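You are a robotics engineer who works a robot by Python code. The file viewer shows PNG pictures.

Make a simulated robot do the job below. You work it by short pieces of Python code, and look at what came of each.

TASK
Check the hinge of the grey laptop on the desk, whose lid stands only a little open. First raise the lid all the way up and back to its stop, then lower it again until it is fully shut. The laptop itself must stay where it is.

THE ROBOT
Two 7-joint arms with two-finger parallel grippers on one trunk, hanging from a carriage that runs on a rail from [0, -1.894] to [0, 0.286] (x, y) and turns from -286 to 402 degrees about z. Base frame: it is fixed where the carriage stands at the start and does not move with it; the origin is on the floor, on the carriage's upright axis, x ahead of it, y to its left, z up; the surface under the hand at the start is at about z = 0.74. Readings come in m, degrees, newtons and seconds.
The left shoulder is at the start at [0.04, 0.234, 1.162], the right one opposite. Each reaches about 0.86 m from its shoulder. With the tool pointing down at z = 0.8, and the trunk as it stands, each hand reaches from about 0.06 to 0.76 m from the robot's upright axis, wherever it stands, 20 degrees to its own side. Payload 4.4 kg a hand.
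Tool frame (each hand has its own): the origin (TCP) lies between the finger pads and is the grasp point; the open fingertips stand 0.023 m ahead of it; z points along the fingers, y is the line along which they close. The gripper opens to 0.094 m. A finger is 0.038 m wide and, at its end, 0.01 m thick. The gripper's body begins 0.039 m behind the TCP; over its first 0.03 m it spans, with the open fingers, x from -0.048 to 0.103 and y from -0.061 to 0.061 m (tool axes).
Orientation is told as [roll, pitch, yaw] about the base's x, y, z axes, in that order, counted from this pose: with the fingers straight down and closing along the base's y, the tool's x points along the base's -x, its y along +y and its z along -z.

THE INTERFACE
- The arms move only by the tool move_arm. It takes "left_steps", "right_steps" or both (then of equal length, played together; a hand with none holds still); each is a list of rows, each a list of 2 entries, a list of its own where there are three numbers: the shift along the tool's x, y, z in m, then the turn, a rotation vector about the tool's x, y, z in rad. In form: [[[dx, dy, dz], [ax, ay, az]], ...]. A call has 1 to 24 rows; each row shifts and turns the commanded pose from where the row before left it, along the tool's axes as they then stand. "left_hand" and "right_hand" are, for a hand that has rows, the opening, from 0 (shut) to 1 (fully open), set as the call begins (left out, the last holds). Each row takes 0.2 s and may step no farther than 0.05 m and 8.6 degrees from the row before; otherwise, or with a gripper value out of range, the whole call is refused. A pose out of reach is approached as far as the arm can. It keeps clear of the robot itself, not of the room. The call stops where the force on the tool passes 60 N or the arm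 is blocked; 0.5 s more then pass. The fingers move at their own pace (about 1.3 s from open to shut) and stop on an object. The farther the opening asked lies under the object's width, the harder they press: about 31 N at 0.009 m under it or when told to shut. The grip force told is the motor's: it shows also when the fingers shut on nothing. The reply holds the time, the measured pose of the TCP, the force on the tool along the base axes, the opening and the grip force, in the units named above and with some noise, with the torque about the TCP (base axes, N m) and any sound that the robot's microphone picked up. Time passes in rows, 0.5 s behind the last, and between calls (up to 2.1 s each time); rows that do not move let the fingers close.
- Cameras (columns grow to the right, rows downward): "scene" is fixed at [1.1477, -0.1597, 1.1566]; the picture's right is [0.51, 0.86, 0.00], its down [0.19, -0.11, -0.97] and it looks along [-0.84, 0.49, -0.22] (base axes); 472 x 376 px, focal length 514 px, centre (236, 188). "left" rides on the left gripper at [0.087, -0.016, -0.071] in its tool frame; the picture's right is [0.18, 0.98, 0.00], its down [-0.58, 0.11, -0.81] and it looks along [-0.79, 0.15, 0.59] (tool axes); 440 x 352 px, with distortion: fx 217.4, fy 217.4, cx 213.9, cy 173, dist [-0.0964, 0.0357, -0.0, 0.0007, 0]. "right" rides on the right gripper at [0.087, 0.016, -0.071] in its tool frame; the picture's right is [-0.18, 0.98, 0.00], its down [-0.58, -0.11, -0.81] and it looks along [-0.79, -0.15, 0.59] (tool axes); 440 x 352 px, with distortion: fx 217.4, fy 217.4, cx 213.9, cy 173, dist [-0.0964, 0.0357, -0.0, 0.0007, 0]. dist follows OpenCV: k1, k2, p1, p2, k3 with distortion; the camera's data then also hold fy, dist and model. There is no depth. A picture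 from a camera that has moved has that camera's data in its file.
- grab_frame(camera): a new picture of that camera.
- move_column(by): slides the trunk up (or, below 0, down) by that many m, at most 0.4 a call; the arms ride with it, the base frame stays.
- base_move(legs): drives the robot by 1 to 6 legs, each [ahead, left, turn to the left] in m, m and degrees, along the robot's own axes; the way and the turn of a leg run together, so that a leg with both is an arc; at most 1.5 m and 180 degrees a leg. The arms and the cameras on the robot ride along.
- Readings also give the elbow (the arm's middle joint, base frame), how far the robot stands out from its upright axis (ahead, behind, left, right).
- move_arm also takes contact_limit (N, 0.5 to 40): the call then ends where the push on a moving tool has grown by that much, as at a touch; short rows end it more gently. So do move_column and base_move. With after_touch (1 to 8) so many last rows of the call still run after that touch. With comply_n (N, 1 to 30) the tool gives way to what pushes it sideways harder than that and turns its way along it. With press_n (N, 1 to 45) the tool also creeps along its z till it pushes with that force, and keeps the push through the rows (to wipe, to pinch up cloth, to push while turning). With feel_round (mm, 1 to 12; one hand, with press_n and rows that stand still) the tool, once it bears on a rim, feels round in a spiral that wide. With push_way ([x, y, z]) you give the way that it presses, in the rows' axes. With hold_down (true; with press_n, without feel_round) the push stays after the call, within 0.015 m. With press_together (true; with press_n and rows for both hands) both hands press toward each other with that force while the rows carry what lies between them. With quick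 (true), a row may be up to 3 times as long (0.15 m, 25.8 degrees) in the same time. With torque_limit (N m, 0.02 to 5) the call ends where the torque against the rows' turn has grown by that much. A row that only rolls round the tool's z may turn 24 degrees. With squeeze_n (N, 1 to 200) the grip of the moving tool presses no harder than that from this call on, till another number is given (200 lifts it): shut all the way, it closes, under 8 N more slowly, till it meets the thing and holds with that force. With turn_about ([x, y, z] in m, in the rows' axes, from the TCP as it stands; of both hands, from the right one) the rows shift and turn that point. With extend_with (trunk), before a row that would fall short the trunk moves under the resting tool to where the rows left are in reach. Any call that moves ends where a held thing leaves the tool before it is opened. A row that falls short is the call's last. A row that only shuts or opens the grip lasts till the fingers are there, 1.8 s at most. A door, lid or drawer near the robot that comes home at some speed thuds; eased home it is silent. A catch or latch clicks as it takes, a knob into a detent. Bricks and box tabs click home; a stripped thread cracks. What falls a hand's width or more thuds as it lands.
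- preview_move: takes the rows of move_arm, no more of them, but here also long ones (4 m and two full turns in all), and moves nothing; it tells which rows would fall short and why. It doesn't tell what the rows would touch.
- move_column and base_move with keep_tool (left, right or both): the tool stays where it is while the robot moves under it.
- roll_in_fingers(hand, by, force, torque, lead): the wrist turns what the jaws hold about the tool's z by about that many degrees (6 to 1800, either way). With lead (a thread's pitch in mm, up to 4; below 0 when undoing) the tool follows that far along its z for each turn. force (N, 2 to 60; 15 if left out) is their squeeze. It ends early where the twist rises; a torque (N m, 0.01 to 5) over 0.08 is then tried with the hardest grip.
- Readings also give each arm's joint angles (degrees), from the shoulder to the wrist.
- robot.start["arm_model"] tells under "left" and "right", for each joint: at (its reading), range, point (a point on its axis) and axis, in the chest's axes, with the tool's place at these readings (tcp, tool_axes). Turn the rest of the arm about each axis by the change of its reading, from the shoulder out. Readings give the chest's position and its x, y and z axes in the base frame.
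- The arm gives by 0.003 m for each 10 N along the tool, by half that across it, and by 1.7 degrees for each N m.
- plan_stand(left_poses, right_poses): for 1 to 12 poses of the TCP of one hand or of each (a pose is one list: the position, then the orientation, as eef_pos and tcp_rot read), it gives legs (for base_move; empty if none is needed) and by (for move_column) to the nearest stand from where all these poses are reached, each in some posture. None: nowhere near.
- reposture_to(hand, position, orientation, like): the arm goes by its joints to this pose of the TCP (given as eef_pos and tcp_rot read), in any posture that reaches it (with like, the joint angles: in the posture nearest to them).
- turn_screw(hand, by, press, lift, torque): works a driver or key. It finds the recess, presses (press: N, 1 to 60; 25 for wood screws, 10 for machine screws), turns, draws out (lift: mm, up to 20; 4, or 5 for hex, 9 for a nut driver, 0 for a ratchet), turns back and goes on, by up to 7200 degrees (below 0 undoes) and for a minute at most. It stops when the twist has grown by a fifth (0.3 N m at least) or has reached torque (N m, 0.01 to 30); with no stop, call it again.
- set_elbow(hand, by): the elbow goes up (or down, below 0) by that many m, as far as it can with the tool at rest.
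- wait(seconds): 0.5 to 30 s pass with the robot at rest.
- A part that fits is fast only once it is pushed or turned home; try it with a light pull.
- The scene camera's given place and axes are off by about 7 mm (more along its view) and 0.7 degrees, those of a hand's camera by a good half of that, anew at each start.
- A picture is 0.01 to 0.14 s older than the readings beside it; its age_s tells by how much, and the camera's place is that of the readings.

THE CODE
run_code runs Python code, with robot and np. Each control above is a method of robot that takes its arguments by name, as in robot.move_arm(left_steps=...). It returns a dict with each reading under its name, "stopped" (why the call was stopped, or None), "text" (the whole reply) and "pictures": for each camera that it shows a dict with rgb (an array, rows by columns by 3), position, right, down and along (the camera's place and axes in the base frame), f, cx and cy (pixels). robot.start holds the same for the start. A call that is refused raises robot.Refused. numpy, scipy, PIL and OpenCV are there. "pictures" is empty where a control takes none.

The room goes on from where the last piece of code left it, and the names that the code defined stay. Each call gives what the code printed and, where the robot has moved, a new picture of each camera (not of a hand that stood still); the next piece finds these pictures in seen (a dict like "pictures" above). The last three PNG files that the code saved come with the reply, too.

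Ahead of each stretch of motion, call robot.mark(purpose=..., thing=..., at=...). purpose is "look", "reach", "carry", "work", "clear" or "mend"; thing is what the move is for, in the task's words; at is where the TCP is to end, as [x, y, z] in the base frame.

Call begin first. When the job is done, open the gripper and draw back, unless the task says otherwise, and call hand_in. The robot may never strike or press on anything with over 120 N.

Request:
begin()

```text
The code runs in /workdir/runs/start0.
time_s: 0.0
left_eef_pos: [0.4285, 0.4113, 1.1691]
left_tcp_rot: [0.0, 0.0, 0.0]
left_ft_force: [-0.2, -0.8, 0.1]
left_wrist_torque: [-0.02, -0.01, 0.0]
left_gripper_width: 0.0942
left_finger_force: 0.1
left_joint angles: [95.2, 71.1, -67.5, 109.2, 101.4, -115.2, 41.0]
left_elbow: [0.1878, 0.5804, 1.1864]
right_eef_pos: [0.5927, -0.0349, 1.1886]
right_tcp_rot: [0.0, 0.0, 0.1]
right_ft_force: [-0.4, 0.0, -0.5]
right_wrist_torque: [0.02, -0.01, -0.01]
right_gripper_width: 0.0942
right_finger_force: 0.2
right_joint angles: [96.1, 9.6, -66.2, 67.5, 86.0, -115.2, 58.2]
right_elbow: [0.4141, -0.272, 1.2119]
trunk travel left (down, up): [-0.299, 0.471]
robot x, y, heading: [-0.0025, 0.0001, -0.1]
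stands out: [0.646, 0.094, 0.655, 0.351]
chest position: [0.0009, -0.0002, 1.1607]
chest axes: [[1.0, 0.0, 0.0], [0.0, 1.0, 0.0], [0.0, 0.0, 1.0]]
at 0 s; pictures: scene, right, left
```

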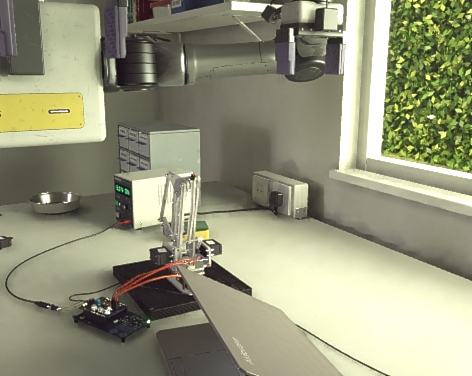

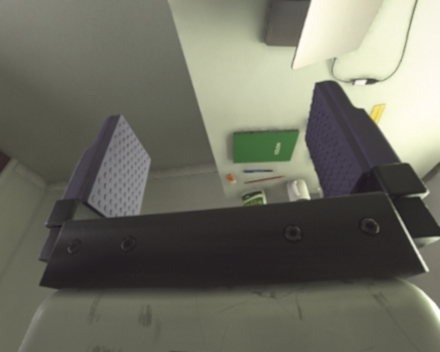

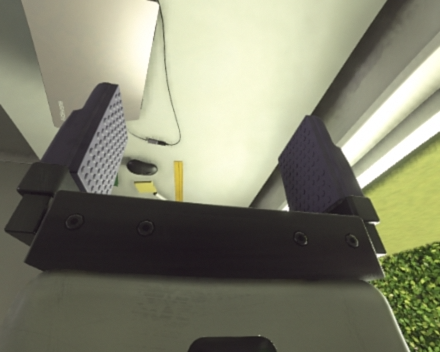

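```python
from PIL import Image
import cv2, json
s=robot.start
print(s.keys())
for k,p in s['pictures'].items():
    print(k,{a:b for a,b in p.items() if a!='rgb'})
    Image.fromarray(p['rgb']).resize((p['rgb'].shape[1]*3,p['rgb'].shape[0]*3),Image.BICUBIC).save(f'{k}0.png')
print(s['arm_model'])
```

```text
dict_keys(['stopped', 'text', 'time_s', 'left_eef_pos', 'left_tcp_rot', 'left_ft_force', 'left_wrist_torque', 'left_gripper_width', 'left_finger_force', 'left_joint angles', 'left_elbow', 'right_eef_pos', 'right_tcp_rot', 'right_ft_force', 'right_wrist_torque', 'right_gripper_width', 'right_finger_force', 'right_joint angles', 'right_elbow', 'trunk travel left (down, up)', 'robot x, y, heading', 'stands out', 'chest position', 'chest axes', 'pictures', 'arm_model'])
scene {'position': array([ 1.1477, -0.1597,  1.1566]), 'right': array([0.5065, 0.8623, 0.    ]), 'down': array([ 0.1919, -0.1127, -0.9749]), 'along': array([-0.8406,  0.4938, -0.2226]), 'f': 514.5, 'cx': 236.0, 'cy': 188.0, 'age_s': 0.08}
right {'position': array([ 0.505 , -0.019 ,  1.2584]), 'right': array([1.857e-01, 9.826e-01, 5.000e-04]), 'down': array([ 0.58  , -0.1101,  0.8071]), 'along': array([ 0.7931, -0.1496, -0.5904]), 'f': 217.4, 'cx': 213.9, 'cy': 173.0, 'fy': 217.4, 'dist': array([-0.0964,  0.0357, -0.    ,  0.0007,  0.    ]), 'model': 'radial', 'age_s': 0.089}
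left {'position': array([0.3387, 0.3949, 1.2403]), 'right': array([-1.851e-01,  9.827e-01,  2.000e-04]), 'down': array([0.5819, 0.1095, 0.8058]), 'along': array([ 0.7919,  0.1493, -0.5921]), 'f': 217.4, 'cx': 213.9, 'cy': 173.0, 'fy': 217.4, 'dist': array([-0.0964,  0.0357, -0.    ,  0.0007,  0.    ]), 'model': 'radial', 'age_s': 0.106}
{'left': {'at': [95.21, 71.1, -67.5, 109.22, 101.43, -115.17, 41.01], 'range': [[-66.0, 170.0], [-23.0, 147.0], [-147.0, 147.0], [2.0, 144.0], [-164.0, 164.0], [-115.0, 115.0], [-172.0, 172.0]], 'point': [[0.04, 0.1614, 0.0], [0.04, 0.2344, 0.0], [0.0762, 0.3406, 0.0033], [0.1869, 0.5793, 0.0254], [0.2762, 0.5423, 0.0753], [0.4274, 0.4108, 0.1694], [0.4274, 0.4108, 0.1144]], 'axis': [[0.0, -1.0, 0.0], [-0.0908, 0.0, 0.9959], [-0.3226, -0.9461, -0.0294], [0.4445, -0.1239, -0.8872], [-0.683, 0.5939, -0.4252], [-0.6562, -0.7546, 0.0], [0.0001, -0.0001, 1.0]], 'slides': [False, False, False, False, False, False, False], 'tcp': [0.4273, 0.4109, 0.0074], 'tool_axes': [[-1.0, -0.0001, 0.0001], [-0.0001, 1.0, 0.0001], [-0.0001, 0.0001, -1.0]]}, 'right': {'at': [96.07, 9.63, -66.23, 67.51, 85.96, -115.17, 58.25], 'range': [[-66.0, 170.0], [-23.0, 147.0], [-147.0, 147.0], [2.0, 144.0], [-164.0, 164.0], [-115.0, 115.0], [-172.0, 172.0]], 'point': [[0.04, -0.1614, 0.0], [0.04, -0.2343, 0.0], [0.1501, -0.2531, 0.0117], [0.4106, -0.2688, 0.0521], [0.4872, -0.2042, 0.0944], [0.5926, -0.0339, 0.1885], [0.5927, -0.0339, 0.1335]], 'axis': [[0.0, -1.0, 0.0], [0.1057, 0.0, -0.9944], [0.9804, -0.1672, 0.1042], [-0.1638, -0.3975, 0.9029], [0.4763, 0.7696, 0.4252], [0.8502, -0.5264, 0.0005], [0.0004, -0.0003, -1.0]], 'slides': [False, False, False, False, False, False, False], 'tcp': [0.5927, -0.0339, 0.0265], 'tool_axes': [[-1.0, 0.0002, -0.0004], [0.0002, 1.0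, -0.0003], [0.0004, -0.0003, -1.0]]}}
at 0 s; pictures: scene0.png, right0.png, left0.png
```

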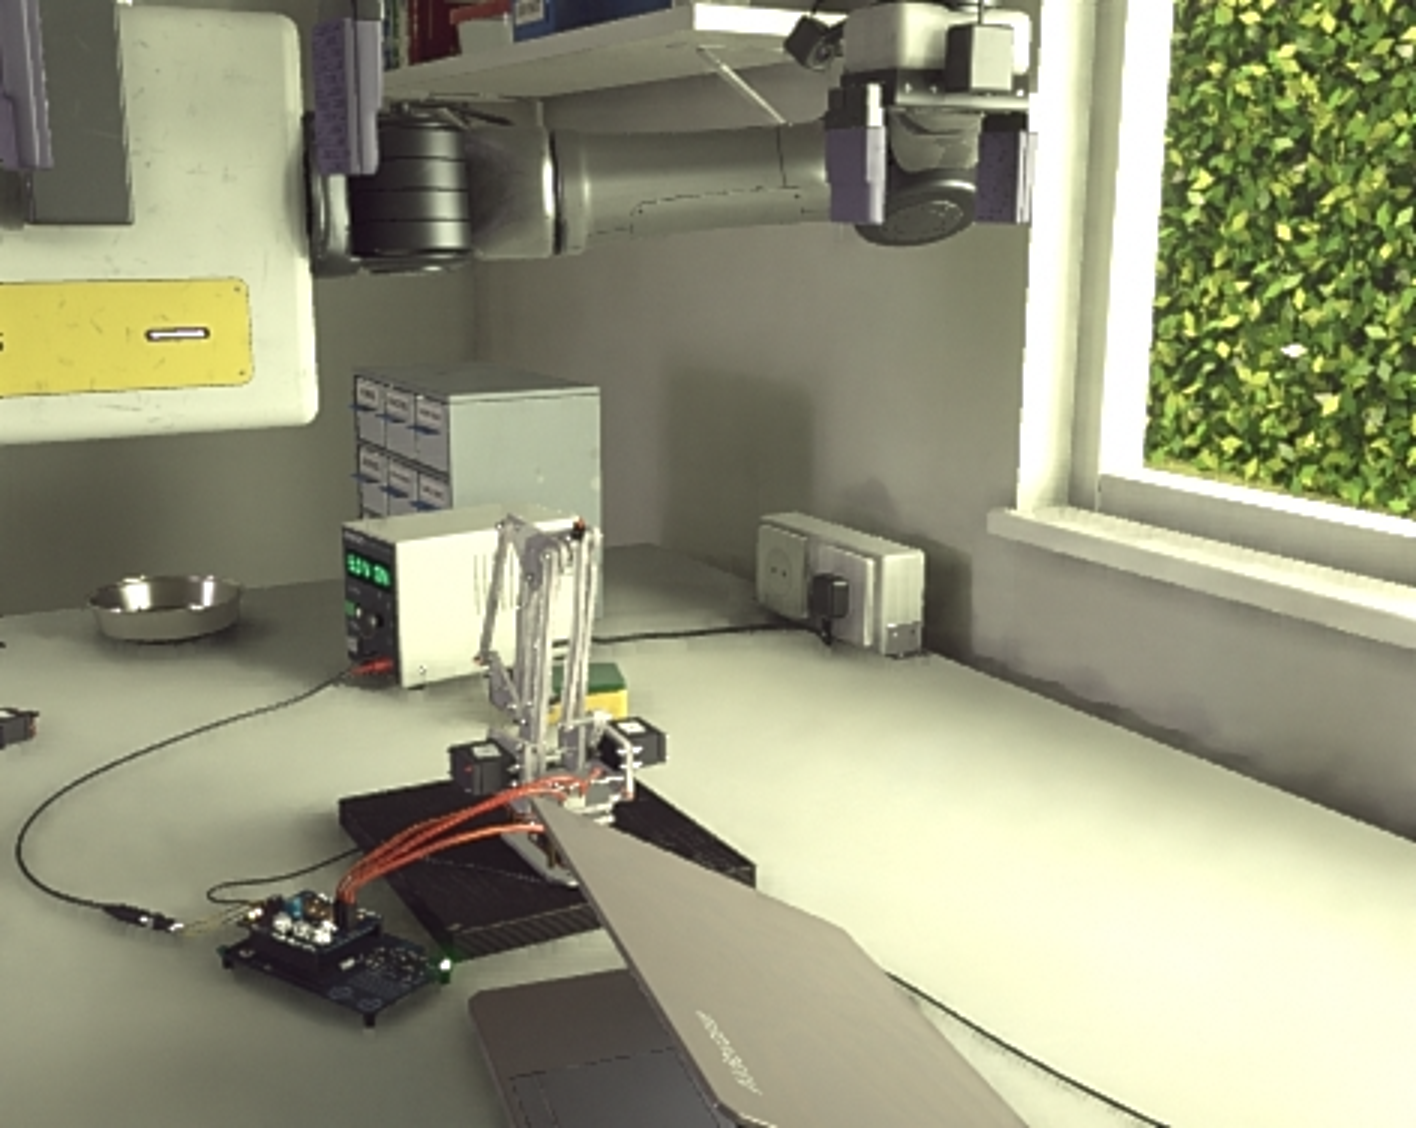

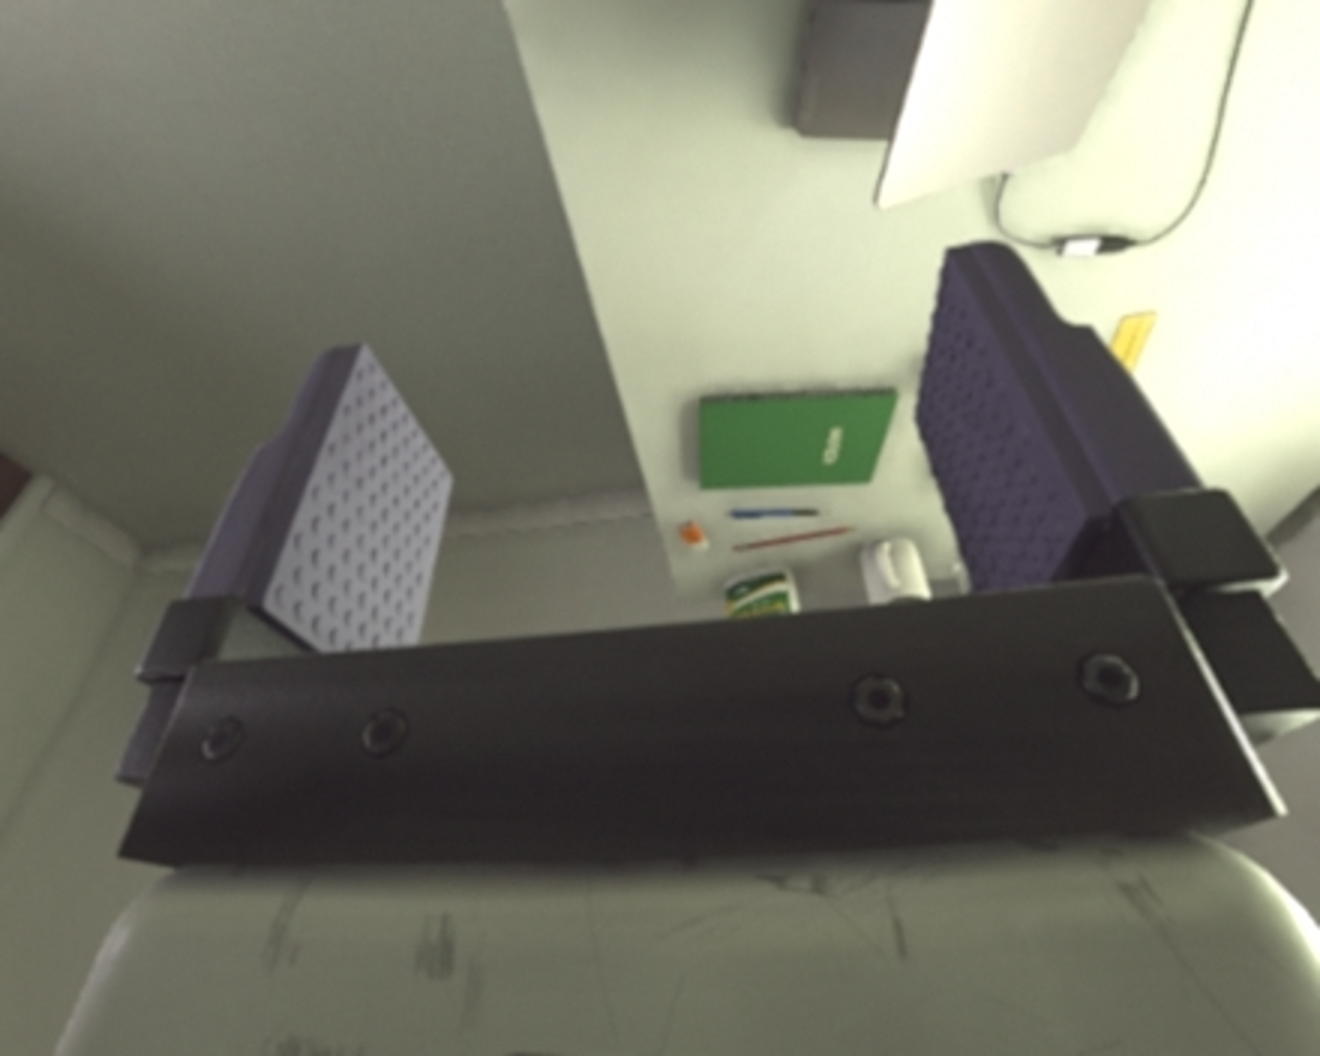

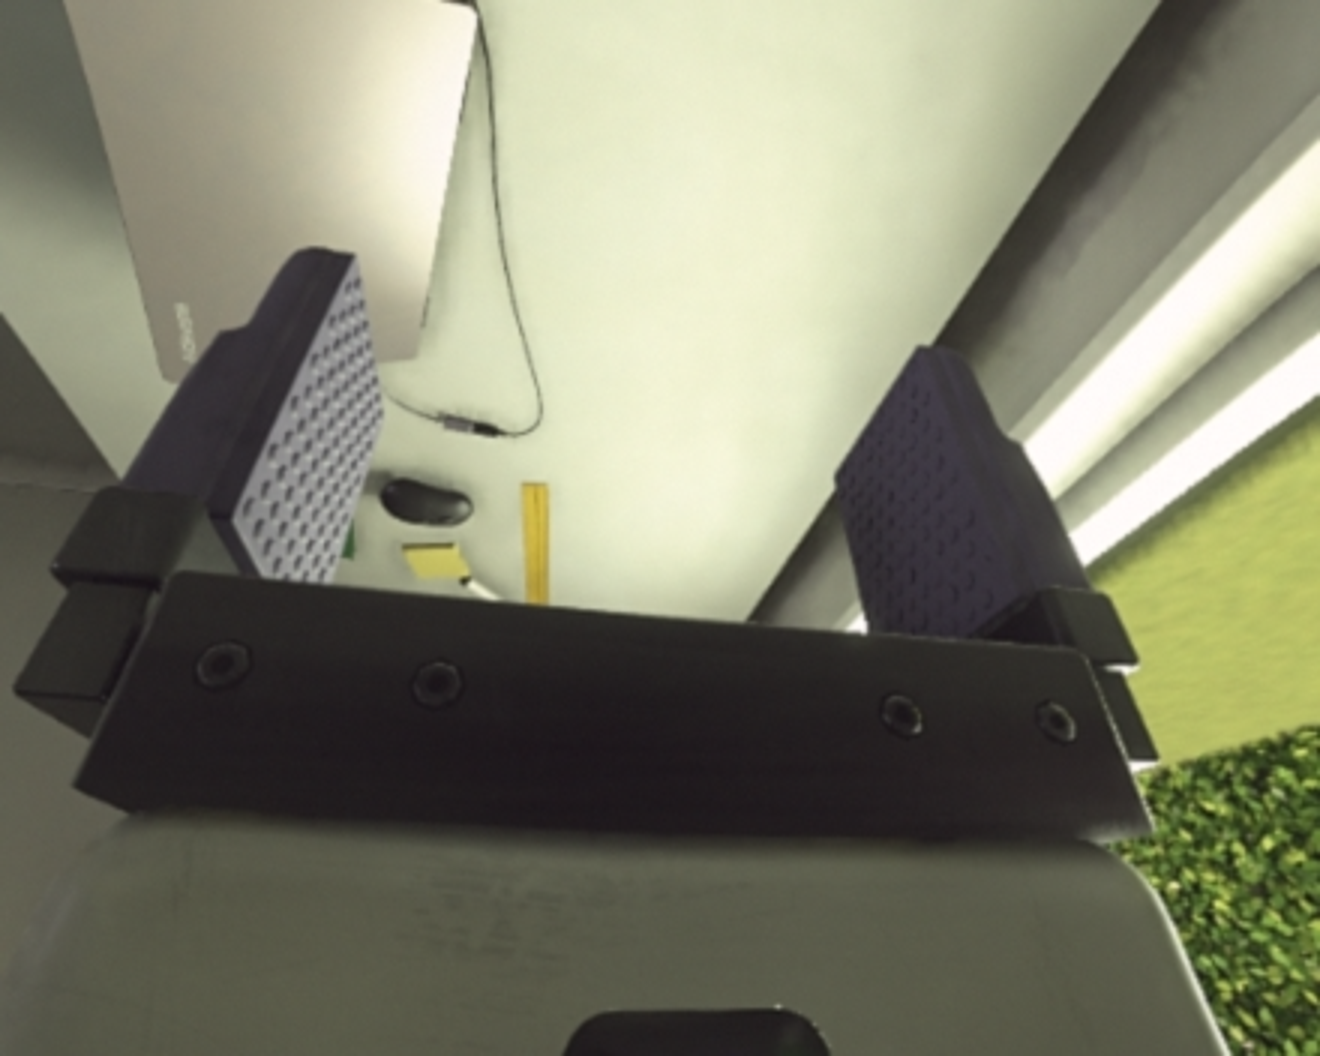

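```python
from scipy.spatial.transform import Rotation as Rot
from scipy.optimize import least_squares
np.set_printoptions(precision=4,suppress=True)
def ray(p,uv):
    if 'dist' in p:
        K=np.array([[p['f'],0,p['cx']],[0,p['fy'],p['cy']],[0,0,1.]])
        n=cv2.undistortPointsIter(np.array([[uv]],float),K,np.array(p['dist'],float),None,None,(3,100,1e-9))[0,0]
    else: n=np.array([(uv[0]-p['cx'])/p['f'],(uv[1]-p['cy'])/p['f']])
    d=n[0]*np.array(p['right'])+n[1]*np.array(p['down'])+np.array(p['along'])
    return np.array(p['position']),d/np.linalg.norm(d)
def proj(p,X):
    X=np.atleast_2d(X)-np.array(p['position'])
    c=np.stack([X@p['right'],X@p['down'],X@p['along']],1)
    x=c[:,0]/c[:,2];y=c[:,1]/c[:,2]
    if 'dist' in p:
        k1,k2,p1,p2,k3=p['dist'];r2=x*x+y*y;k=1+k1*r2+k2*r2*r2+k3*r2**3
        x,y=x*k+2*p1*x*y+p2*(r2+2*x*x),y*k+p1*(r2+2*y*y)+2*p2*x*y
    return np.stack([p['f']*x+p['cx'],p.get('fy',p['f'])*y+p['cy']],1)
def onz(p,uv,z):
    o,d=ray(p,uv);return o+d*(z-o[2])/d[2]
def tri(*obs):
    A=np.zeros((3,3));b=np.zeros(3);R=[]
    for p,uv in obs:
        o,d=ray(p,uv);M=np.eye(3)-np.outer(d,d);A+=M;b+=M@o;R.append((o,M))
    X=np.linalg.solve(A,b);return X,[round(float(np.linalg.norm(M@(X-o))),4) for o,M in R]
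P0=s['pictures'];S,Rr,L=P0['scene'],P0['right'],P0['left']
u=lambda a,b:((a+.5)/3-.5,(b+.5)/3-.5)
print('free far',tri((S,u(722,1105)),(Rr,u(878,208)),(L,u(163,382))))
print('hinge far',tri((Rr,u(1073,148)),(L,u(417,357))))
print('hinge near',tri((S,u(843,930)),(L,u(478,6))))
for z in(.74,.755):
  print('base near',onz(S,u(468,995),z),'base far',onz(Rr,u(800,136),z))
def crop(p,box,k,name):
    im=Image.fromarray(p['rgb']).crop(box);im.resize((im.width*k,im.height*k),Image.BICUBIC).save(name)
crop(S,(140,250,380,376),6,'a.png');crop(Rr,(250,0,420,100),8,'b.png');crop(L,(10,0,200,160),7,'c.png')
```

```text
free far (array([0.7369, 0.086 , 0.8592]), [0.0029, 0.004, 0.0043])
hinge far (array([0.7689, 0.2594, 0.7589]), [0.0015, 0.0015])
hinge near (array([0.4782, 0.319 , 0.7539]), [0.0035, 0.0035])
base near [0.4175 0.1166 0.74  ] base far [0.7375 0.0589 0.74  ]
base near [0.4438 0.1067 0.755 ] base far [0.7308 0.0567 0.755 ]
at 0 s; pictures: a.png, b.png, c.png
```

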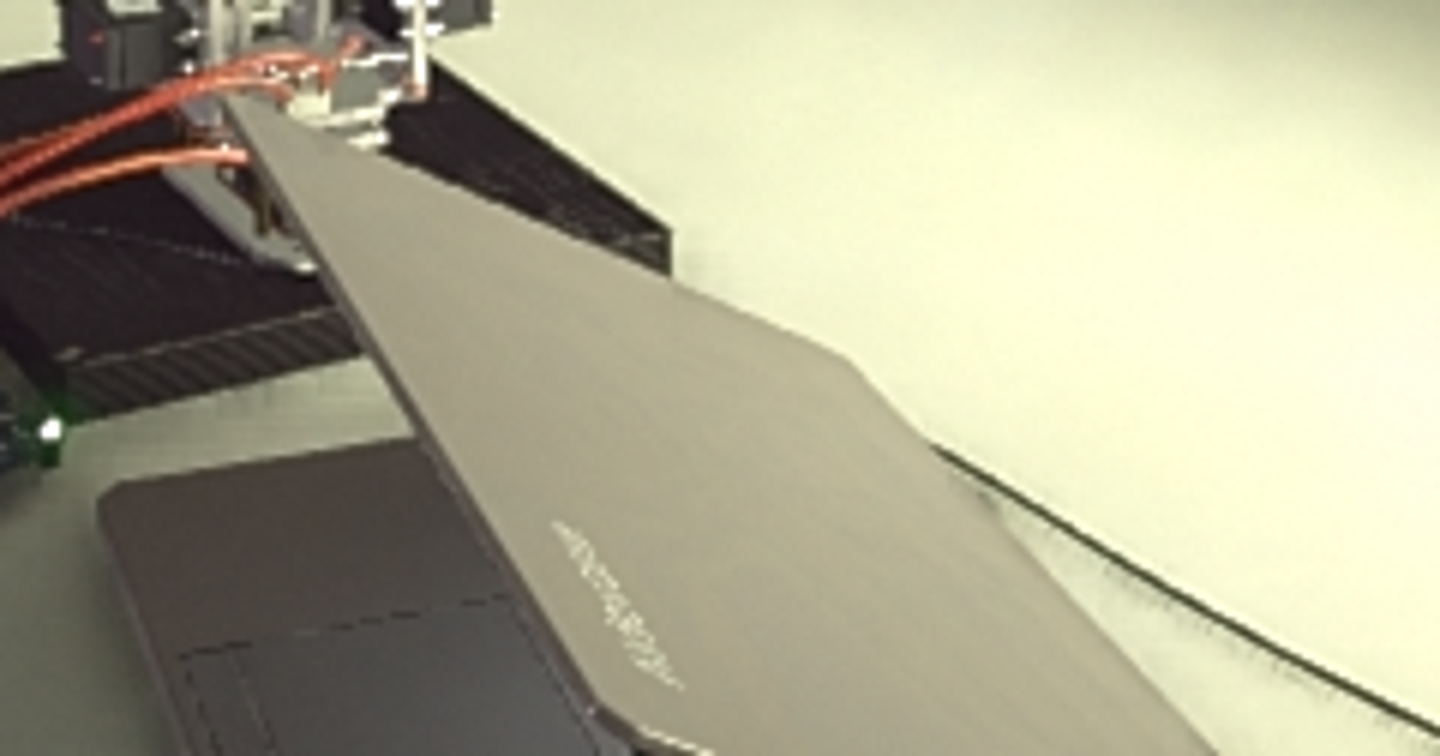

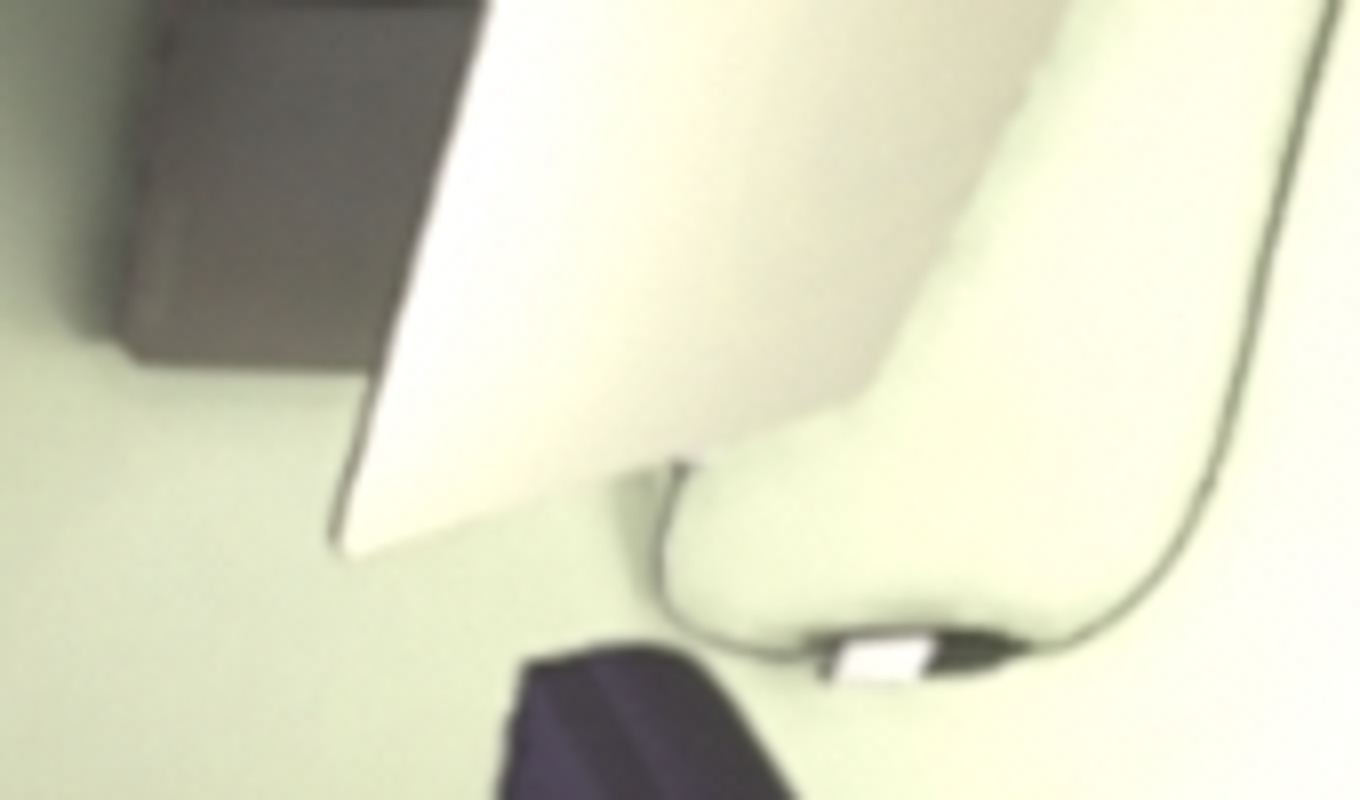

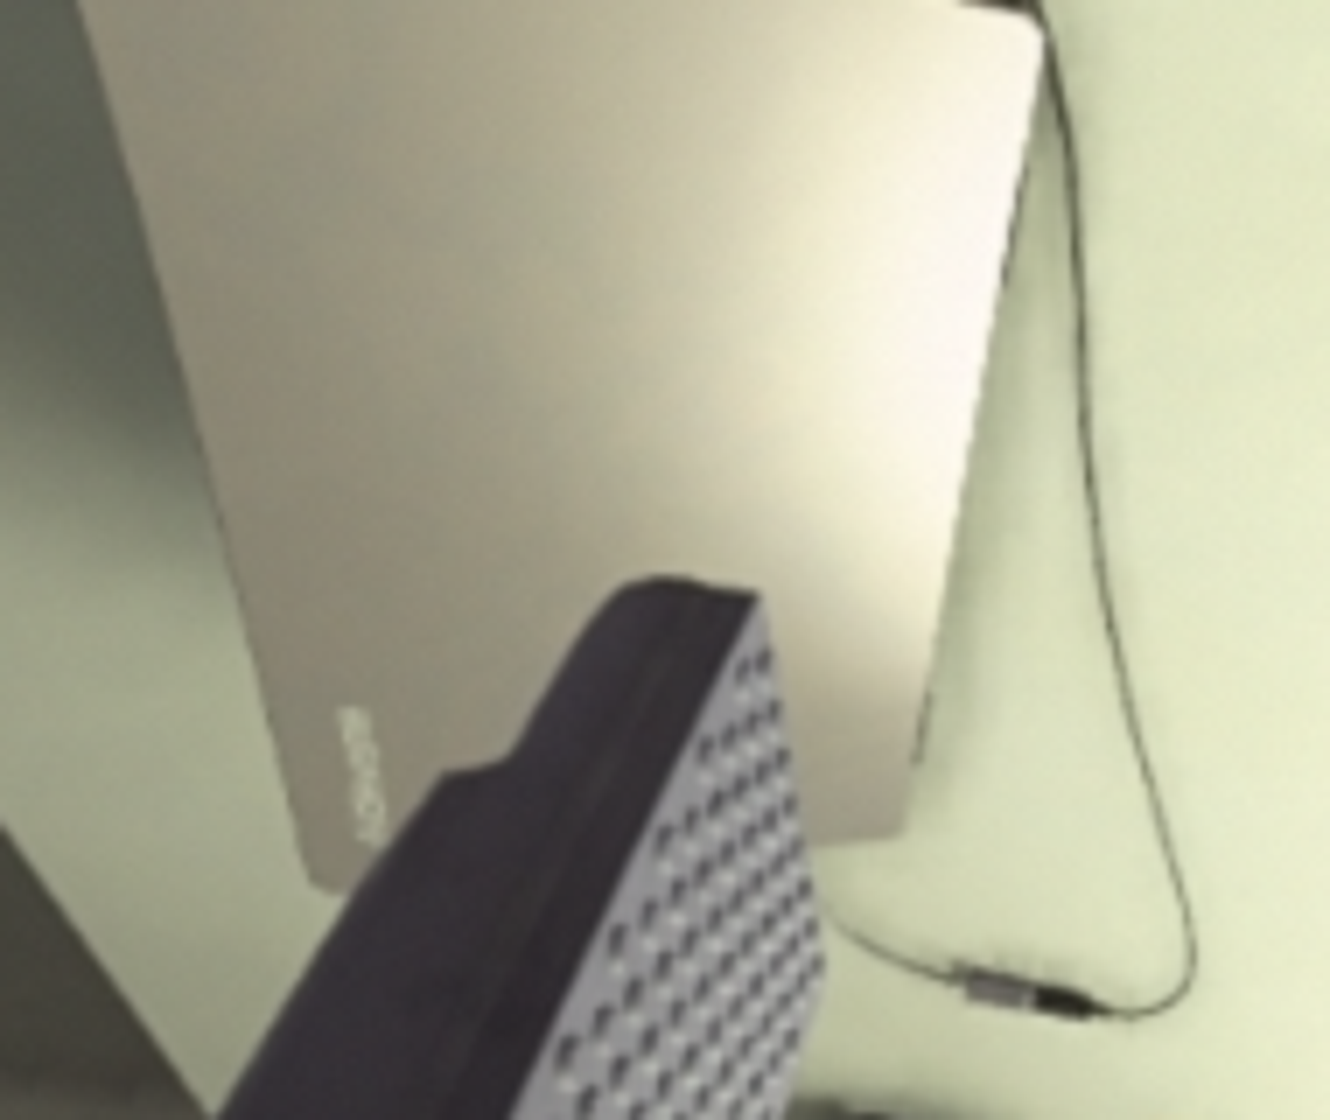

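```python
from scipy.ndimage import map_coordinates, gaussian_filter
def grab(c,n=4):
    fr=[]
    for i in range(n):
        r=robot.grab_frame(camera=c);p=r['pictures'][c];fr.append(p['rgb'].astype(float))
    p=dict(p);p['rgb']=np.mean(fr,0).round().astype(np.uint8);return p,r
S,r=grab('scene');print(r['text'])
Rr,_=grab('right');L,r=grab('left');print(r['text'],L['position'],Rr['position'])
ca=lambda a,b:(140+(a+.5)/6-.5,250+(b+.5)/6-.5)
cb=lambda a,b:(250+(a+.5)/8-.5,(b+.5)/8-.5)
cc=lambda a,b:(10+(a+.5)/7-.5,(b+.5)/7-.5)
# edges of the lid's outer face: free, back, near, far ; base top: bfront,bnear,bfar
obs=[('scene',S,'free',[ca(228,98),ca(420,418),ca(598,698)]),('scene',S,'near',[ca(380,155),ca(672,281),ca(830,352)]),
('scene',S,'back',[ca(862,372),ca(930,445),ca(1215,750)]),('scene',S,'far',[ca(640,727),ca(710,752)]),
('scene',S,'bnear',[ca(125,481),ca(410,437)]),('scene',S,'bfront',[ca(104,520),ca(190,750)]),
('right',Rr,'free',[cb(492,5),cb(385,370),cb(343,530)]),('right',Rr,'far',[cb(370,555),cb(620,472),cb(850,400)]),
('right',Rr,'back',[cb(875,375),cb(1030,90)]),('right',Rr,'bfar',[cb(150,364),cb(360,372)]),('right',Rr,'bfront',[cb(128,330),cb(175,20)]),
('left',L,'free',[cc(78,3),cc(205,460),cc(305,870)]),('left',L,'back',[cc(1042,50),cc(985,370),cc(905,820)]),
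('left',L,'near',[cc(960,2),cc(1020,13)]),('left',L,'far',[cc(335,893),cc(820,847),cc(890,838)])]
def frame(m):
    psi=m[3];a=np.array([np.cos(psi),np.sin(psi),0]);f=np.array([np.sin(psi),-np.cos(psi),0]);return np.array(m[:3]),a,f
Z=np.array([0,0,1.])
def edges(m,th=None,t=0.005):
    H,a,f=frame(m);W,Ld=m[4],m[5];th=m[6] if th is None else th
    d=np.cos(th)*f+np.sin(th)*Z;n=-np.sin(th)*f+np.cos(th)*Z
    B=H+n*t/2-d*0.002;F=H+n*t/2+d*Ld;b0=H-Z*t/2;b1=b0+f*Ld;w=a*W/2
    return dict(free=(F-w,F+w),back=(B-w,B+w),near=(B-w,F-w),far=(B+w,F+w),bfront=(b1-w,b1+w),bnear=(b0-w,b1-w),bfar=(b0+w,b1+w))
def adj(p,e):
    q=dict(p);M=np.stack([p['right'],p['down'],p['along']],1);M2=M@Rot.from_rotvec(e[3:]).as_matrix()
    q['position']=np.array(p['position'])+M@e[:3];q['right'],q['down'],q['along']=M2.T;return q
ci={'scene':0,'right':1,'left':2}
sig=np.array([[.004,.004,.007,.007,.007,.007],[.0025]*3+[.004]*3,[.0025]*3+[.004]*3])
def lres(q,A,B,uv):
    o,d=ray(q,uv);n=np.cross(A-o,B-o);n/=np.linalg.norm(n);return n@d*q['f']
def res(x):
    E=edges(x);e=x[7:].reshape(3,6);out=[]
    for c,p,k,pts in obs:
        q=adj(p,e[ci[c]])
        out+=[lres(q,*E[k],uv)/0.5 for uv in pts]
    return np.r_[out,(e/sig).ravel()]
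x0=np.r_[.62,.29,.755,-.2,.3,.21,.52,np.zeros(18)]
sol=least_squares(res,x0,x_scale=0.01);m=sol.x
cov=np.linalg.inv(sol.jac.T@sol.jac)
print(m[:7],np.degrees(m[[3,6]]),np.sqrt(np.diag(cov))[:7],sol.cost);print(m[7:].reshape(3,6));print(sol.fun)
Sa=adj(S,m[7:13])
print('toy foot',onz(Sa,u(560,860),.765),'plate',[onz(Sa,u(*q),.765) for q in[(755,865),(450,930),(340,800)]],'board',onz(Sa,u(370,1020),.74),onz(Sa,u(445,985),.74))
ft=onz(Sa,u(560,860),.765);o,d=ray(Sa,u(560,520));print('toy top',o+d*np.linalg.norm((ft-o)[:2])/np.linalg.norm(d[:2]))
print('wall',onz(Sa,u(1400,835),.74),onz(Sa,u(940,655),.74),'desk edge',onz(Rr,u(510,20),.74),onz(Rr,u(640,480),.74))
```

```text
taken
taken [0.3387 0.3949 1.2403] [ 0.505  -0.019   1.2584]
[ 0.6284  0.2871  0.7482 -0.1952  0.3056  0.211   0.544 ] [-11.1854  31.171 ] [0.0025 0.0025 0.0041 0.0041 0.0023 0.0016 0.0035] 20.87364347438272
[[-0.0015  0.0017  0.0154 -0.0084  0.0001 -0.0038]
 [-0.0023  0.0001  0.0036 -0.0025 -0.0034  0.    ]
 [ 0.0025  0.0023 -0.002  -0.0005  0.0028 -0.0009]]
[-1.6634  0.2572 -0.7627 -2.3137 -0.559  -0.4388 -0.9073 -0.8043 -0.5858
 -0.5709 -0.1565  1.314   0.5978  0.4108  1.3718 -0.6155 -0.3012 -1.0798
  0.4786  0.705   0.0534 -0.0362 -1.274  -0.0933 -0.3567  0.4576  1.9364
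 -0.7395 -0.6311 -0.2358  0.8344  0.4503  0.7473 -0.3313  0.0795  0.9701
 -0.7024 -0.2645 -0.3751  0.4161  2.2046 -1.1933  0.0166 -0.5394 -0.9074
  0.0561  1.4465 -0.6269 -0.8502  0.0024  0.9925  0.9391 -0.8124 -0.1295
  0.7069 -0.2136]
toy foot [0.3471 0.206  0.765 ] plate [array([0.4116, 0.3038, 0.765 ]), array([0.4002, 0.1156, 0.765 ]), array([0.1884, 0.1207, 0.765 ])] board [0.4271 0.0608 0.74  ] [0.412  0.1073 0.74  ]
toy top [0.3487 0.2095 0.9733]
wall [0.5393 0.7321 0.74  ] [0.0564 0.7292 0.74  ] desk edge [ 0.624  -0.1324  0.74  ] [ 1.118 -0.138  0.74 ]
at 0 s; pictures: none, as the robot has not moved
```

```python
from scipy.spatial.transform import Slerp
R0=np.diag([-1.,1,-1])
H,A,F=frame(m);H=H+[0,0,0.003];LD=0.211;T=0.005
dv=lambda t:np.cos(np.radians(t))*F+np.sin(np.radians(t))*Z
nv=lambda t:-np.sin(np.radians(t))*F+np.cos(np.radians(t))*Z
Rh=lambda ph:np.stack([-A,nv(ph),-dv(ph)],1)
def cur(r,h='left'): return np.array(r[h+'_eef_pos']),Rot.from_euler('xyz',r[h+'_tcp_rot'],degrees=True).as_matrix()@R0
def rows(start,poses):
    p,R=start;out=[]
    for q,Q in poses:
        out.append([(R.T@(q-p)).tolist(),Rot.from_matrix(R.T@Q).as_rotvec().tolist()]);p,R=q,Q
    return out
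def mx(rw): return max(np.linalg.norm(a) for a,b in rw),np.degrees(max(np.linalg.norm(b) for a,b in rw))
WF=0.042;OV=0.02;OFF=-0.005
def open_pose(th,ph):
    R=Rh(ph)
    if ph>=th: c=H+LD*dv(th)-T/2*nv(th);k=np.array([0,-WF/2,0.023-OV])
    else: c=H+(LD-OV)*dv(th)-T/2*nv(th);k=np.array([0,-WF/2,0.023])
    return c+A*OFF-R@k,R
def close_pose(th,ph):
    R=Rh(ph)
    if ph<=th: c=H+LD*dv(th)+T/2*nv(th);k=np.array([0,WF/2,0.023-OV])
    else: c=H+(LD-OV)*dv(th)+T/2*nv(th);k=np.array([0,WF/2,0.023])
    return c+A*OFF-R@k,R
ph_open=lambda th:np.interp(th,[31,90,120,150],[48,92,110,122])
st=cur(s)
edge=H+LD*dv(31.2)+A*OFF
pre=(edge+dv(48)*0.065+nv(48)*0.004,Rh(48))
def bez(pts,t):
    pts=[np.array(p,float) for p in pts]
    while len(pts)>1: pts=[a*(1-t)+b*t for a,b in zip(pts,pts[1:])]
    return pts[0]
sl=Slerp([0,1],Rot.from_matrix([st[1],pre[1]]))
N=16;ts=[(1-np.cos(np.pi*(i+1)/N))/2 for i in range(N)]
app=[(bez([st[0],[0.55,0.33,1.03],[0.58,0.13,0.945],pre[0]],t),sl(t).as_matrix()) for t in ts]
for p,R in app: print(p,'wrist',p-0.162*R[:,2],'low tip',p+R@[0,-0.031,0.023])
rw=rows(st,app);print(mx(rw))
print(robot.preview_move(left_steps=rw)['text'])
full=app[3::4]+[open_pose(t,ph_open(t)) for t in(31,50,70,90,110,120,130,140,150)]+[close_pose(t,p) for t,p in((130,114),(110,108),(90,100),(60,94),(30,90),(0,88))]
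print(robot.preview_move(left_steps=rows(st,full)))
```

```text
[0.432  0.4089 1.1651] wrist [0.4319 0.4078 1.3271] low tip [0.4319 0.3781 1.1419]
[0.442  0.4015 1.1535] wrist [0.4415 0.397  1.3154] low tip [0.4418 0.3712 1.1296]
[0.4573 0.3884 1.1351] wrist [0.4562 0.3784 1.2968] low tip [0.457  0.3589 1.1102]
[0.4762 0.3688 1.1115] wrist [0.4743 0.3515 1.2725] low tip [0.4756 0.3404 1.0853]
[0.4966 0.3424 1.0844] wrist [0.4935 0.3162 1.2442] low tip [0.4958 0.3155 1.0566]
[0.5167 0.3097 1.0557] wrist [0.5121 0.2736 1.2135] low tip [0.5156 0.2847 1.0263]
[0.5348 0.2724 1.0273] wrist [0.5284 0.2257 1.1823] low tip [0.5335 0.2495 0.9963]
[0.5499 0.2328 1.0007] wrist [0.5415 0.1753 1.1519] low tip [0.5485 0.2122 0.9681]
[0.5615 0.1939 0.9771] wrist [0.551  0.1259 1.1238] low tip [0.56   0.1756 0.9432]
[0.5698 0.1584 0.9573] wrist [0.557  0.0807 1.0989] low tip [0.5682 0.1425 0.9222]
[0.5752 0.1285 0.9415] wrist [0.5602 0.0423 1.0778] low tip [0.5735 0.1149 0.9054]
[0.5783 0.1053 0.9295] wrist [0.5613 0.0119 1.0608] low tip [0.5767 0.0938 0.8927]
[0.5798 0.0889 0.9211] wrist [ 0.5611 -0.0101  1.0479] low tip [0.5782 0.0791 0.8838]
[0.5804 0.0785 0.9156] wrist [ 0.5605 -0.0246  1.0389] low tip [0.5789 0.07   0.8779]
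[0.5806 0.073  0.9125] wrist [ 0.5599 -0.0326  1.0336] low tip [0.5791 0.0652 0.8747]
[0.5806 0.0712 0.9115] wrist [ 0.5596 -0.0351  1.0319] low tip [0.5792 0.0637 0.8737]
(np.float64(0.05028140160218528), np.float64(4.23334453627061))
every row is in reach
{'stopped': None, 'text': 'left hand would fall short: row 12, 13 (row 12: the arm is stretched; short by 0.011 m and 1.0 degrees; another posture of the arm reaches the last pose; with extend_with the robot looks for a place from which the rows are in reach)', 'left hand would fall short': 'row 12, 13 (row 12: the arm is stretched; short by 0.011 m and 1.0 degrees; another posture of the arm reaches the last pose; with extend_with the robot looks for a place from which the rows are in reach)', 'pictures': {}}
at 0 s; pictures: scene
```

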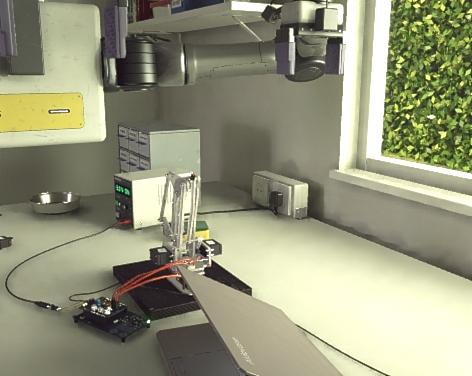

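```python
AM=s['arm_model']['left'];CH=np.array(s['chest position'])
def fk(q,ch=CH):
    R=np.eye(3);t=np.zeros(3);pts=[];ax=[]
    for i in range(7):
        p=np.array(AM['point'][i]);a=np.array(AM['axis'][i]);pts.append(R@p+t+ch);ax.append(R@a)
        Ri=Rot.from_rotvec(a*np.radians(q[i]-AM['at'][i])).as_matrix()
        t=t+R@(p-Ri@p);R=R@Ri
    return R@np.array(AM['tcp'])+t+ch,R@np.array(AM['tool_axes']).T,np.array(pts),np.array(ax)
def ik(q,p,R):
    q=np.array(q,float);rg=np.array(AM['range'])
    for it in range(200):
        x,Q,pts,ax=fk(q);e=np.r_[p-x,Rot.from_matrix(R@Q.T).as_rotvec()]
        if np.linalg.norm(e)<1e-4:break
        J=np.vstack([np.cross(ax,x-pts).T,ax.T]);dq=J.T@np.linalg.solve(J@J.T+1e-4*np.eye(6),e)
        q=np.clip(q+np.degrees(dq)*0.3,rg[:,0],rg[:,1])
    return q
toy=np.array([0.349,0.21,0.975])
def segd(a,b,p):
    t=np.clip((p-a)@(b-a)/((b-a)@(b-a)),0,1);return np.linalg.norm(a+t*(b-a)-p)
def clear(q,ch=CH):
    pts=fk(q,ch)[2];return min(segd(pts[1],pts[3],toy),segd(pts[3],pts[5],toy))
q=AM['at']
ph_open=lambda th:np.interp(th,[31,90,120,150],[48,92,103,105])
for p,R in app+[open_pose(t,ph_open(t)) for t in(27,31,50,70,90,110,120,130,140,150)]:
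    q=ik(q,p,R);x,Q,pts,ax=fk(q);print(q.round(0),'elbow',pts[3].round(3),'clr %.3f err %.3f'%(clear(q),np.linalg.norm(x-p)))
```

```text
[  95.   71.  -68.  109.  101. -115.   41.] elbow [0.191 0.578 1.186] clr 0.349 err 0.000
[  94.   69.  -69.  109.   99. -114.   41.] elbow [0.2   0.574 1.183] clr 0.347 err 0.000
[  93.   67.  -70.  109.   95. -113.   42.] elbow [0.216 0.566 1.179] clr 0.342 err 0.000
[  91.   63.  -72.  108.   91. -111.   43.] elbow [0.238 0.554 1.173] clr 0.334 err 0.000
[  89.   58.  -75.  107.   87. -110.   45.] elbow [0.265 0.536 1.165] clr 0.309 err 0.000
[  87.   52.  -78.  105.   82. -109.   47.] elbow [0.295 0.511 1.156] clr 0.277 err 0.000
[  86.   45.  -81.  103.   77. -109.   50.] elbow [0.325 0.479 1.146] clr 0.246 err 0.000
[  85.   38.  -84.   99.   73. -109.   52.] elbow [0.353 0.442 1.136] clr 0.218 err 0.000
[  84.   31.  -87.   94.   69. -110.   54.] elbow [0.375 0.402 1.127] clr 0.196 err 0.000
[  83.   25.  -90.   90.   67. -111.   55.] elbow [0.392 0.362 1.119] clr 0.178 err 0.000
[  83.   19.  -92.   85.   65. -112.   55.] elbow [0.402 0.326 1.112] clr 0.165 err 0.000
[  82.   14.  -94.   81.   63. -112.   55.] elbow [0.407 0.297 1.107] clr 0.155 err 0.000
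[  82.   11.  -96.   78.   62. -113.   55.] elbow [0.41  0.275 1.103] clr 0.148 err 0.000
[  81.    9.  -97.   75.   61. -113.   54.] elbow [0.411 0.26  1.101] clr 0.142 err 0.000
[  81.    7.  -98.   74.   61. -114.   54.] elbow [0.411 0.251 1.099] clr 0.138 err 0.000
[  81.    7.  -98.   74.   60. -114.   54.] elbow [0.411 0.248 1.099] clr 0.137 err 0.000
[  78.   11. -101.   73.   57. -108.   53.] elbow [0.405 0.276 1.076] clr 0.121 err 0.000
[  79.   12. -101.   75.   58. -109.   52.] elbow [0.405 0.284 1.084] clr 0.129 err 0.000
[  82.   24.  -93.   82.   65. -104.   47.] elbow [0.393 0.356 1.11 ] clr 0.172 err 0.000
[ 82.  34. -85.  83.  73. -97.  36.] elbow [0.365 0.42  1.12 ] clr 0.218 err 0.000
[ 80.  42. -79.  75.  84. -92.  21.] elbow [0.337 0.461 1.116] clr 0.259 err 0.000
[ 78.  44. -76.  63.  89. -90.   7.] elbow [0.327 0.472 1.109] clr 0.265 err 0.000
[ 77.  43. -75.  55.  92. -90.  -1.] elbow [0.328 0.469 1.103] clr 0.261 err 0.000
[ 76.  42. -75.  47.  92. -89.  -8.] elbow [0.333 0.461 1.097] clr 0.253 err 0.000
[ 75.  39. -75.  36.  92. -88. -16.] elbow [0.344 0.445 1.089] clr 0.239 err 0.000
[ 75.  31. -75.  17.  93. -87. -28.] elbow [0.368 0.402 1.084] clr 0.206 err 0.000
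at 0 s; pictures: none, as the robot has not moved
```

```python
BZ=[st[0],[0.55,0.33,1.03],[0.58,0.13,0.945],pre[0]]
N=17;ts=[(1-np.cos(np.pi*(i+1)/N))/2 for i in range(N)]
app=[(bez(BZ,t),sl(t).as_matrix()) for t in ts]
robot.mark(purpose='reach',thing="laptop lid",at=edge.round(3).tolist())
rw=rows(st,app[:9]);print(mx(rw))
r=robot.move_arm(left_steps=rw,left_hand=WF/0.094);print(r['text']);cmd=app[8];print(cmd[0],clear(r['left_joint angles'],np.array(r['chest position'])))
```

```text
(np.float64(0.04752361419217824), np.float64(4.004337594689392))
time_s: 3.0
left_eef_pos: [0.553, 0.2108, 0.9886]
left_tcp_rot: [23.0, -0.9, -6.2]
left_ft_force: [0.1, -0.3, -0.3]
left_wrist_torque: [0.03, -0.02, -0.01]
left_gripper_width: 0.0425
left_finger_force: 0.0
left_joint angles: [91.8, 34.5, -96.1, 97.1, 77.3, -103.5, 55.4]
left_elbow: [0.3674, 0.4206, 1.1704]
right_eef_pos: [0.5927, -0.035, 1.1886]
right_tcp_rot: [0.0, 0.0, 0.1]
right_ft_force: [0.3, 0.6, -0.6]
right_wrist_torque: [0.03, 0.0, -0.02]
right_gripper_width: 0.0942
right_finger_force: 0.1
right_joint angles: [96.2, 9.6, -66.2, 67.4, 86.0, -115.2, 58.2]
right_elbow: [0.4127, -0.265, 1.2105]
left joints allow a turn about the tool's z of: [230.0, -120.0]
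trunk travel left (down, up): [-0.299, 0.471]
robot x, y, heading: [-0.0025, 0.0001, -0.1]
stands out: [0.646, 0.094, 0.492, 0.351]
chest position: [-0.0003, 0.0005, 1.1608]
chest axes: [[1.0, 0.0, 0.0], [0.0, 1.0, -0.0001], [0.0, 0.0001, 1.0]]
[0.5558 0.2142 0.9892] 0.21917766465862398
at 3 s; pictures: scene, left
```

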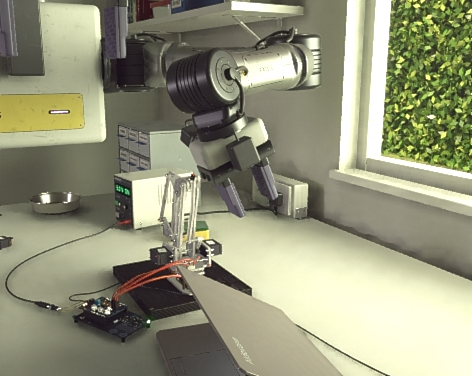

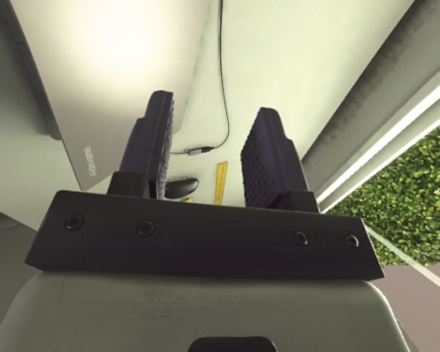

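```python
L1,_=grab('left');print(L1['position'],r['pictures']['left']['position'])
ts2=np.interp([.11,.30,.52,.72,.87,.96,1],[0,1],[ts[8],1])
app2=[(bez(BZ,t),sl(t).as_matrix()) for t in ts2]
rw=rows(cmd,app2);print(mx(rw))
r=robot.move_arm(left_steps=rw);cmd=app2[-1]
def show(r):
    print(r['time_s'],'stop',r['stopped'],'pos',r['left_eef_pos'],'cmd',cmd[0],'rot',r['left_tcp_rot'],'F',r['left_ft_force'],'T',r['left_wrist_torque'],'w',r['left_gripper_width'],'elbow',r['left_elbow'],'clr %.3f'%clear(r['left_joint angles'],np.array(r['chest position'])))
    print({k:v for k,v in r.items() if k not in s and 'joints allow' not in k})
show(r)
```

```text
Traceback (most recent call last):
  File "code7", line 2, in <module>
    L1,_=grab('left');print(L1['position'],r['pictures']['left']['position'])
                                           ~~~~~~~~~~~~~^^^^^^^^
KeyError: 'left'
at 3 s; pictures: none, as the robot has not moved
```

```python
print(L1['position'],seen['left']['position'])
ts2=np.interp([.11,.30,.52,.72,.87,.96,1],[0,1],[ts[8],1])
app2=[(bez(BZ,t),sl(t).as_matrix()) for t in ts2]
rw=rows(cmd,app2);print(mx(rw))
def show(r):
    print(r['time_s'],'stop',r['stopped'],'pos',r['left_eef_pos'],'cmd',cmd[0],'rot',r['left_tcp_rot'],'F',r['left_ft_force'],'T',r['left_wrist_torque'],'w',r['left_gripper_width'],'elbow',r['left_elbow'],'clr %.3f'%clear(r['left_joint angles'],np.array(r['chest position'])))
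    print({k:v for k,v in r.items() if k not in s and 'joints allow' not in k})
r=robot.move_arm(left_steps=rw);cmd=app2[-1]
show(r)
```

```text
[0.461  0.1783 1.0472] [0.461  0.1783 1.0472]
(np.float64(0.03967503784210004), np.float64(4.333392671936991))
5.5 stop None pos [0.5803, 0.0714, 0.9136] cmd [0.5806 0.0712 0.9115] rot [41.9, -0.1, -11.3] F [0.1, 0.4, 0.3] T [0.01, -0.02, 0.01] w 0.0425 elbow [0.4165, 0.2356, 1.1506] clr 0.178
{}
at 5 s; pictures: scene, left
```

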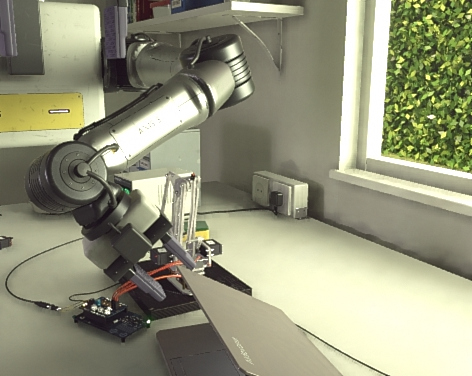

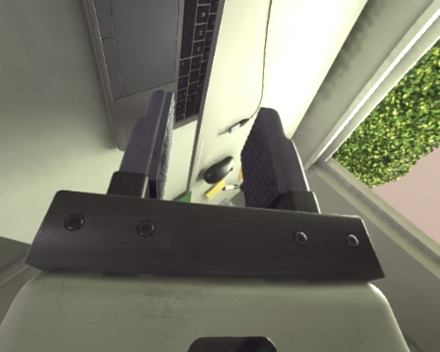

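```python
last=r
L2,_=grab('left');S2,_=grab('scene')
def overlay(p,mm,e,name,th=None,k=3,box=None,extra=[]):
    q=adj(p,e);im=cv2.resize(p['rgb'],None,fx=k,fy=k,interpolation=cv2.INTER_CUBIC)
    for key,(a,b) in edges(mm,th).items():
        X=np.linspace(a,b,30);X=X[(X-q['position'])@q['along']>0.04]
        if len(X)==0: continue
        for v in (proj(q,X)+.5)*k-.5:
            if abs(v).max()<5000: cv2.circle(im,tuple(int(round(z)) for z in v),1,(255,0,0) if key in('free','back','near','far') else (0,255,255),-1)
    for X in extra:
        v=(proj(q,X)[0]+.5)*k-.5;cv2.circle(im,tuple(int(round(z)) for z in v),2,(0,255,0),-1)
    im=Image.fromarray(im)
    if box: im=im.crop([b*k for b in box])
    im.save(name)
p,R=cur(last);tips=[p+R@[x,y,0.023] for x in(-.019,.019) for y in(-.0212,.0212)]
overlay(L1,m,m[19:25],'a.png');overlay(L2,m,m[19:25],'b.png',extra=tips);overlay(S2,m,m[7:13],'c.png',k=5,box=(70,200,370,376),extra=tips)
```

```text
at 5 s; pictures: a.png, b.png, c.png
```

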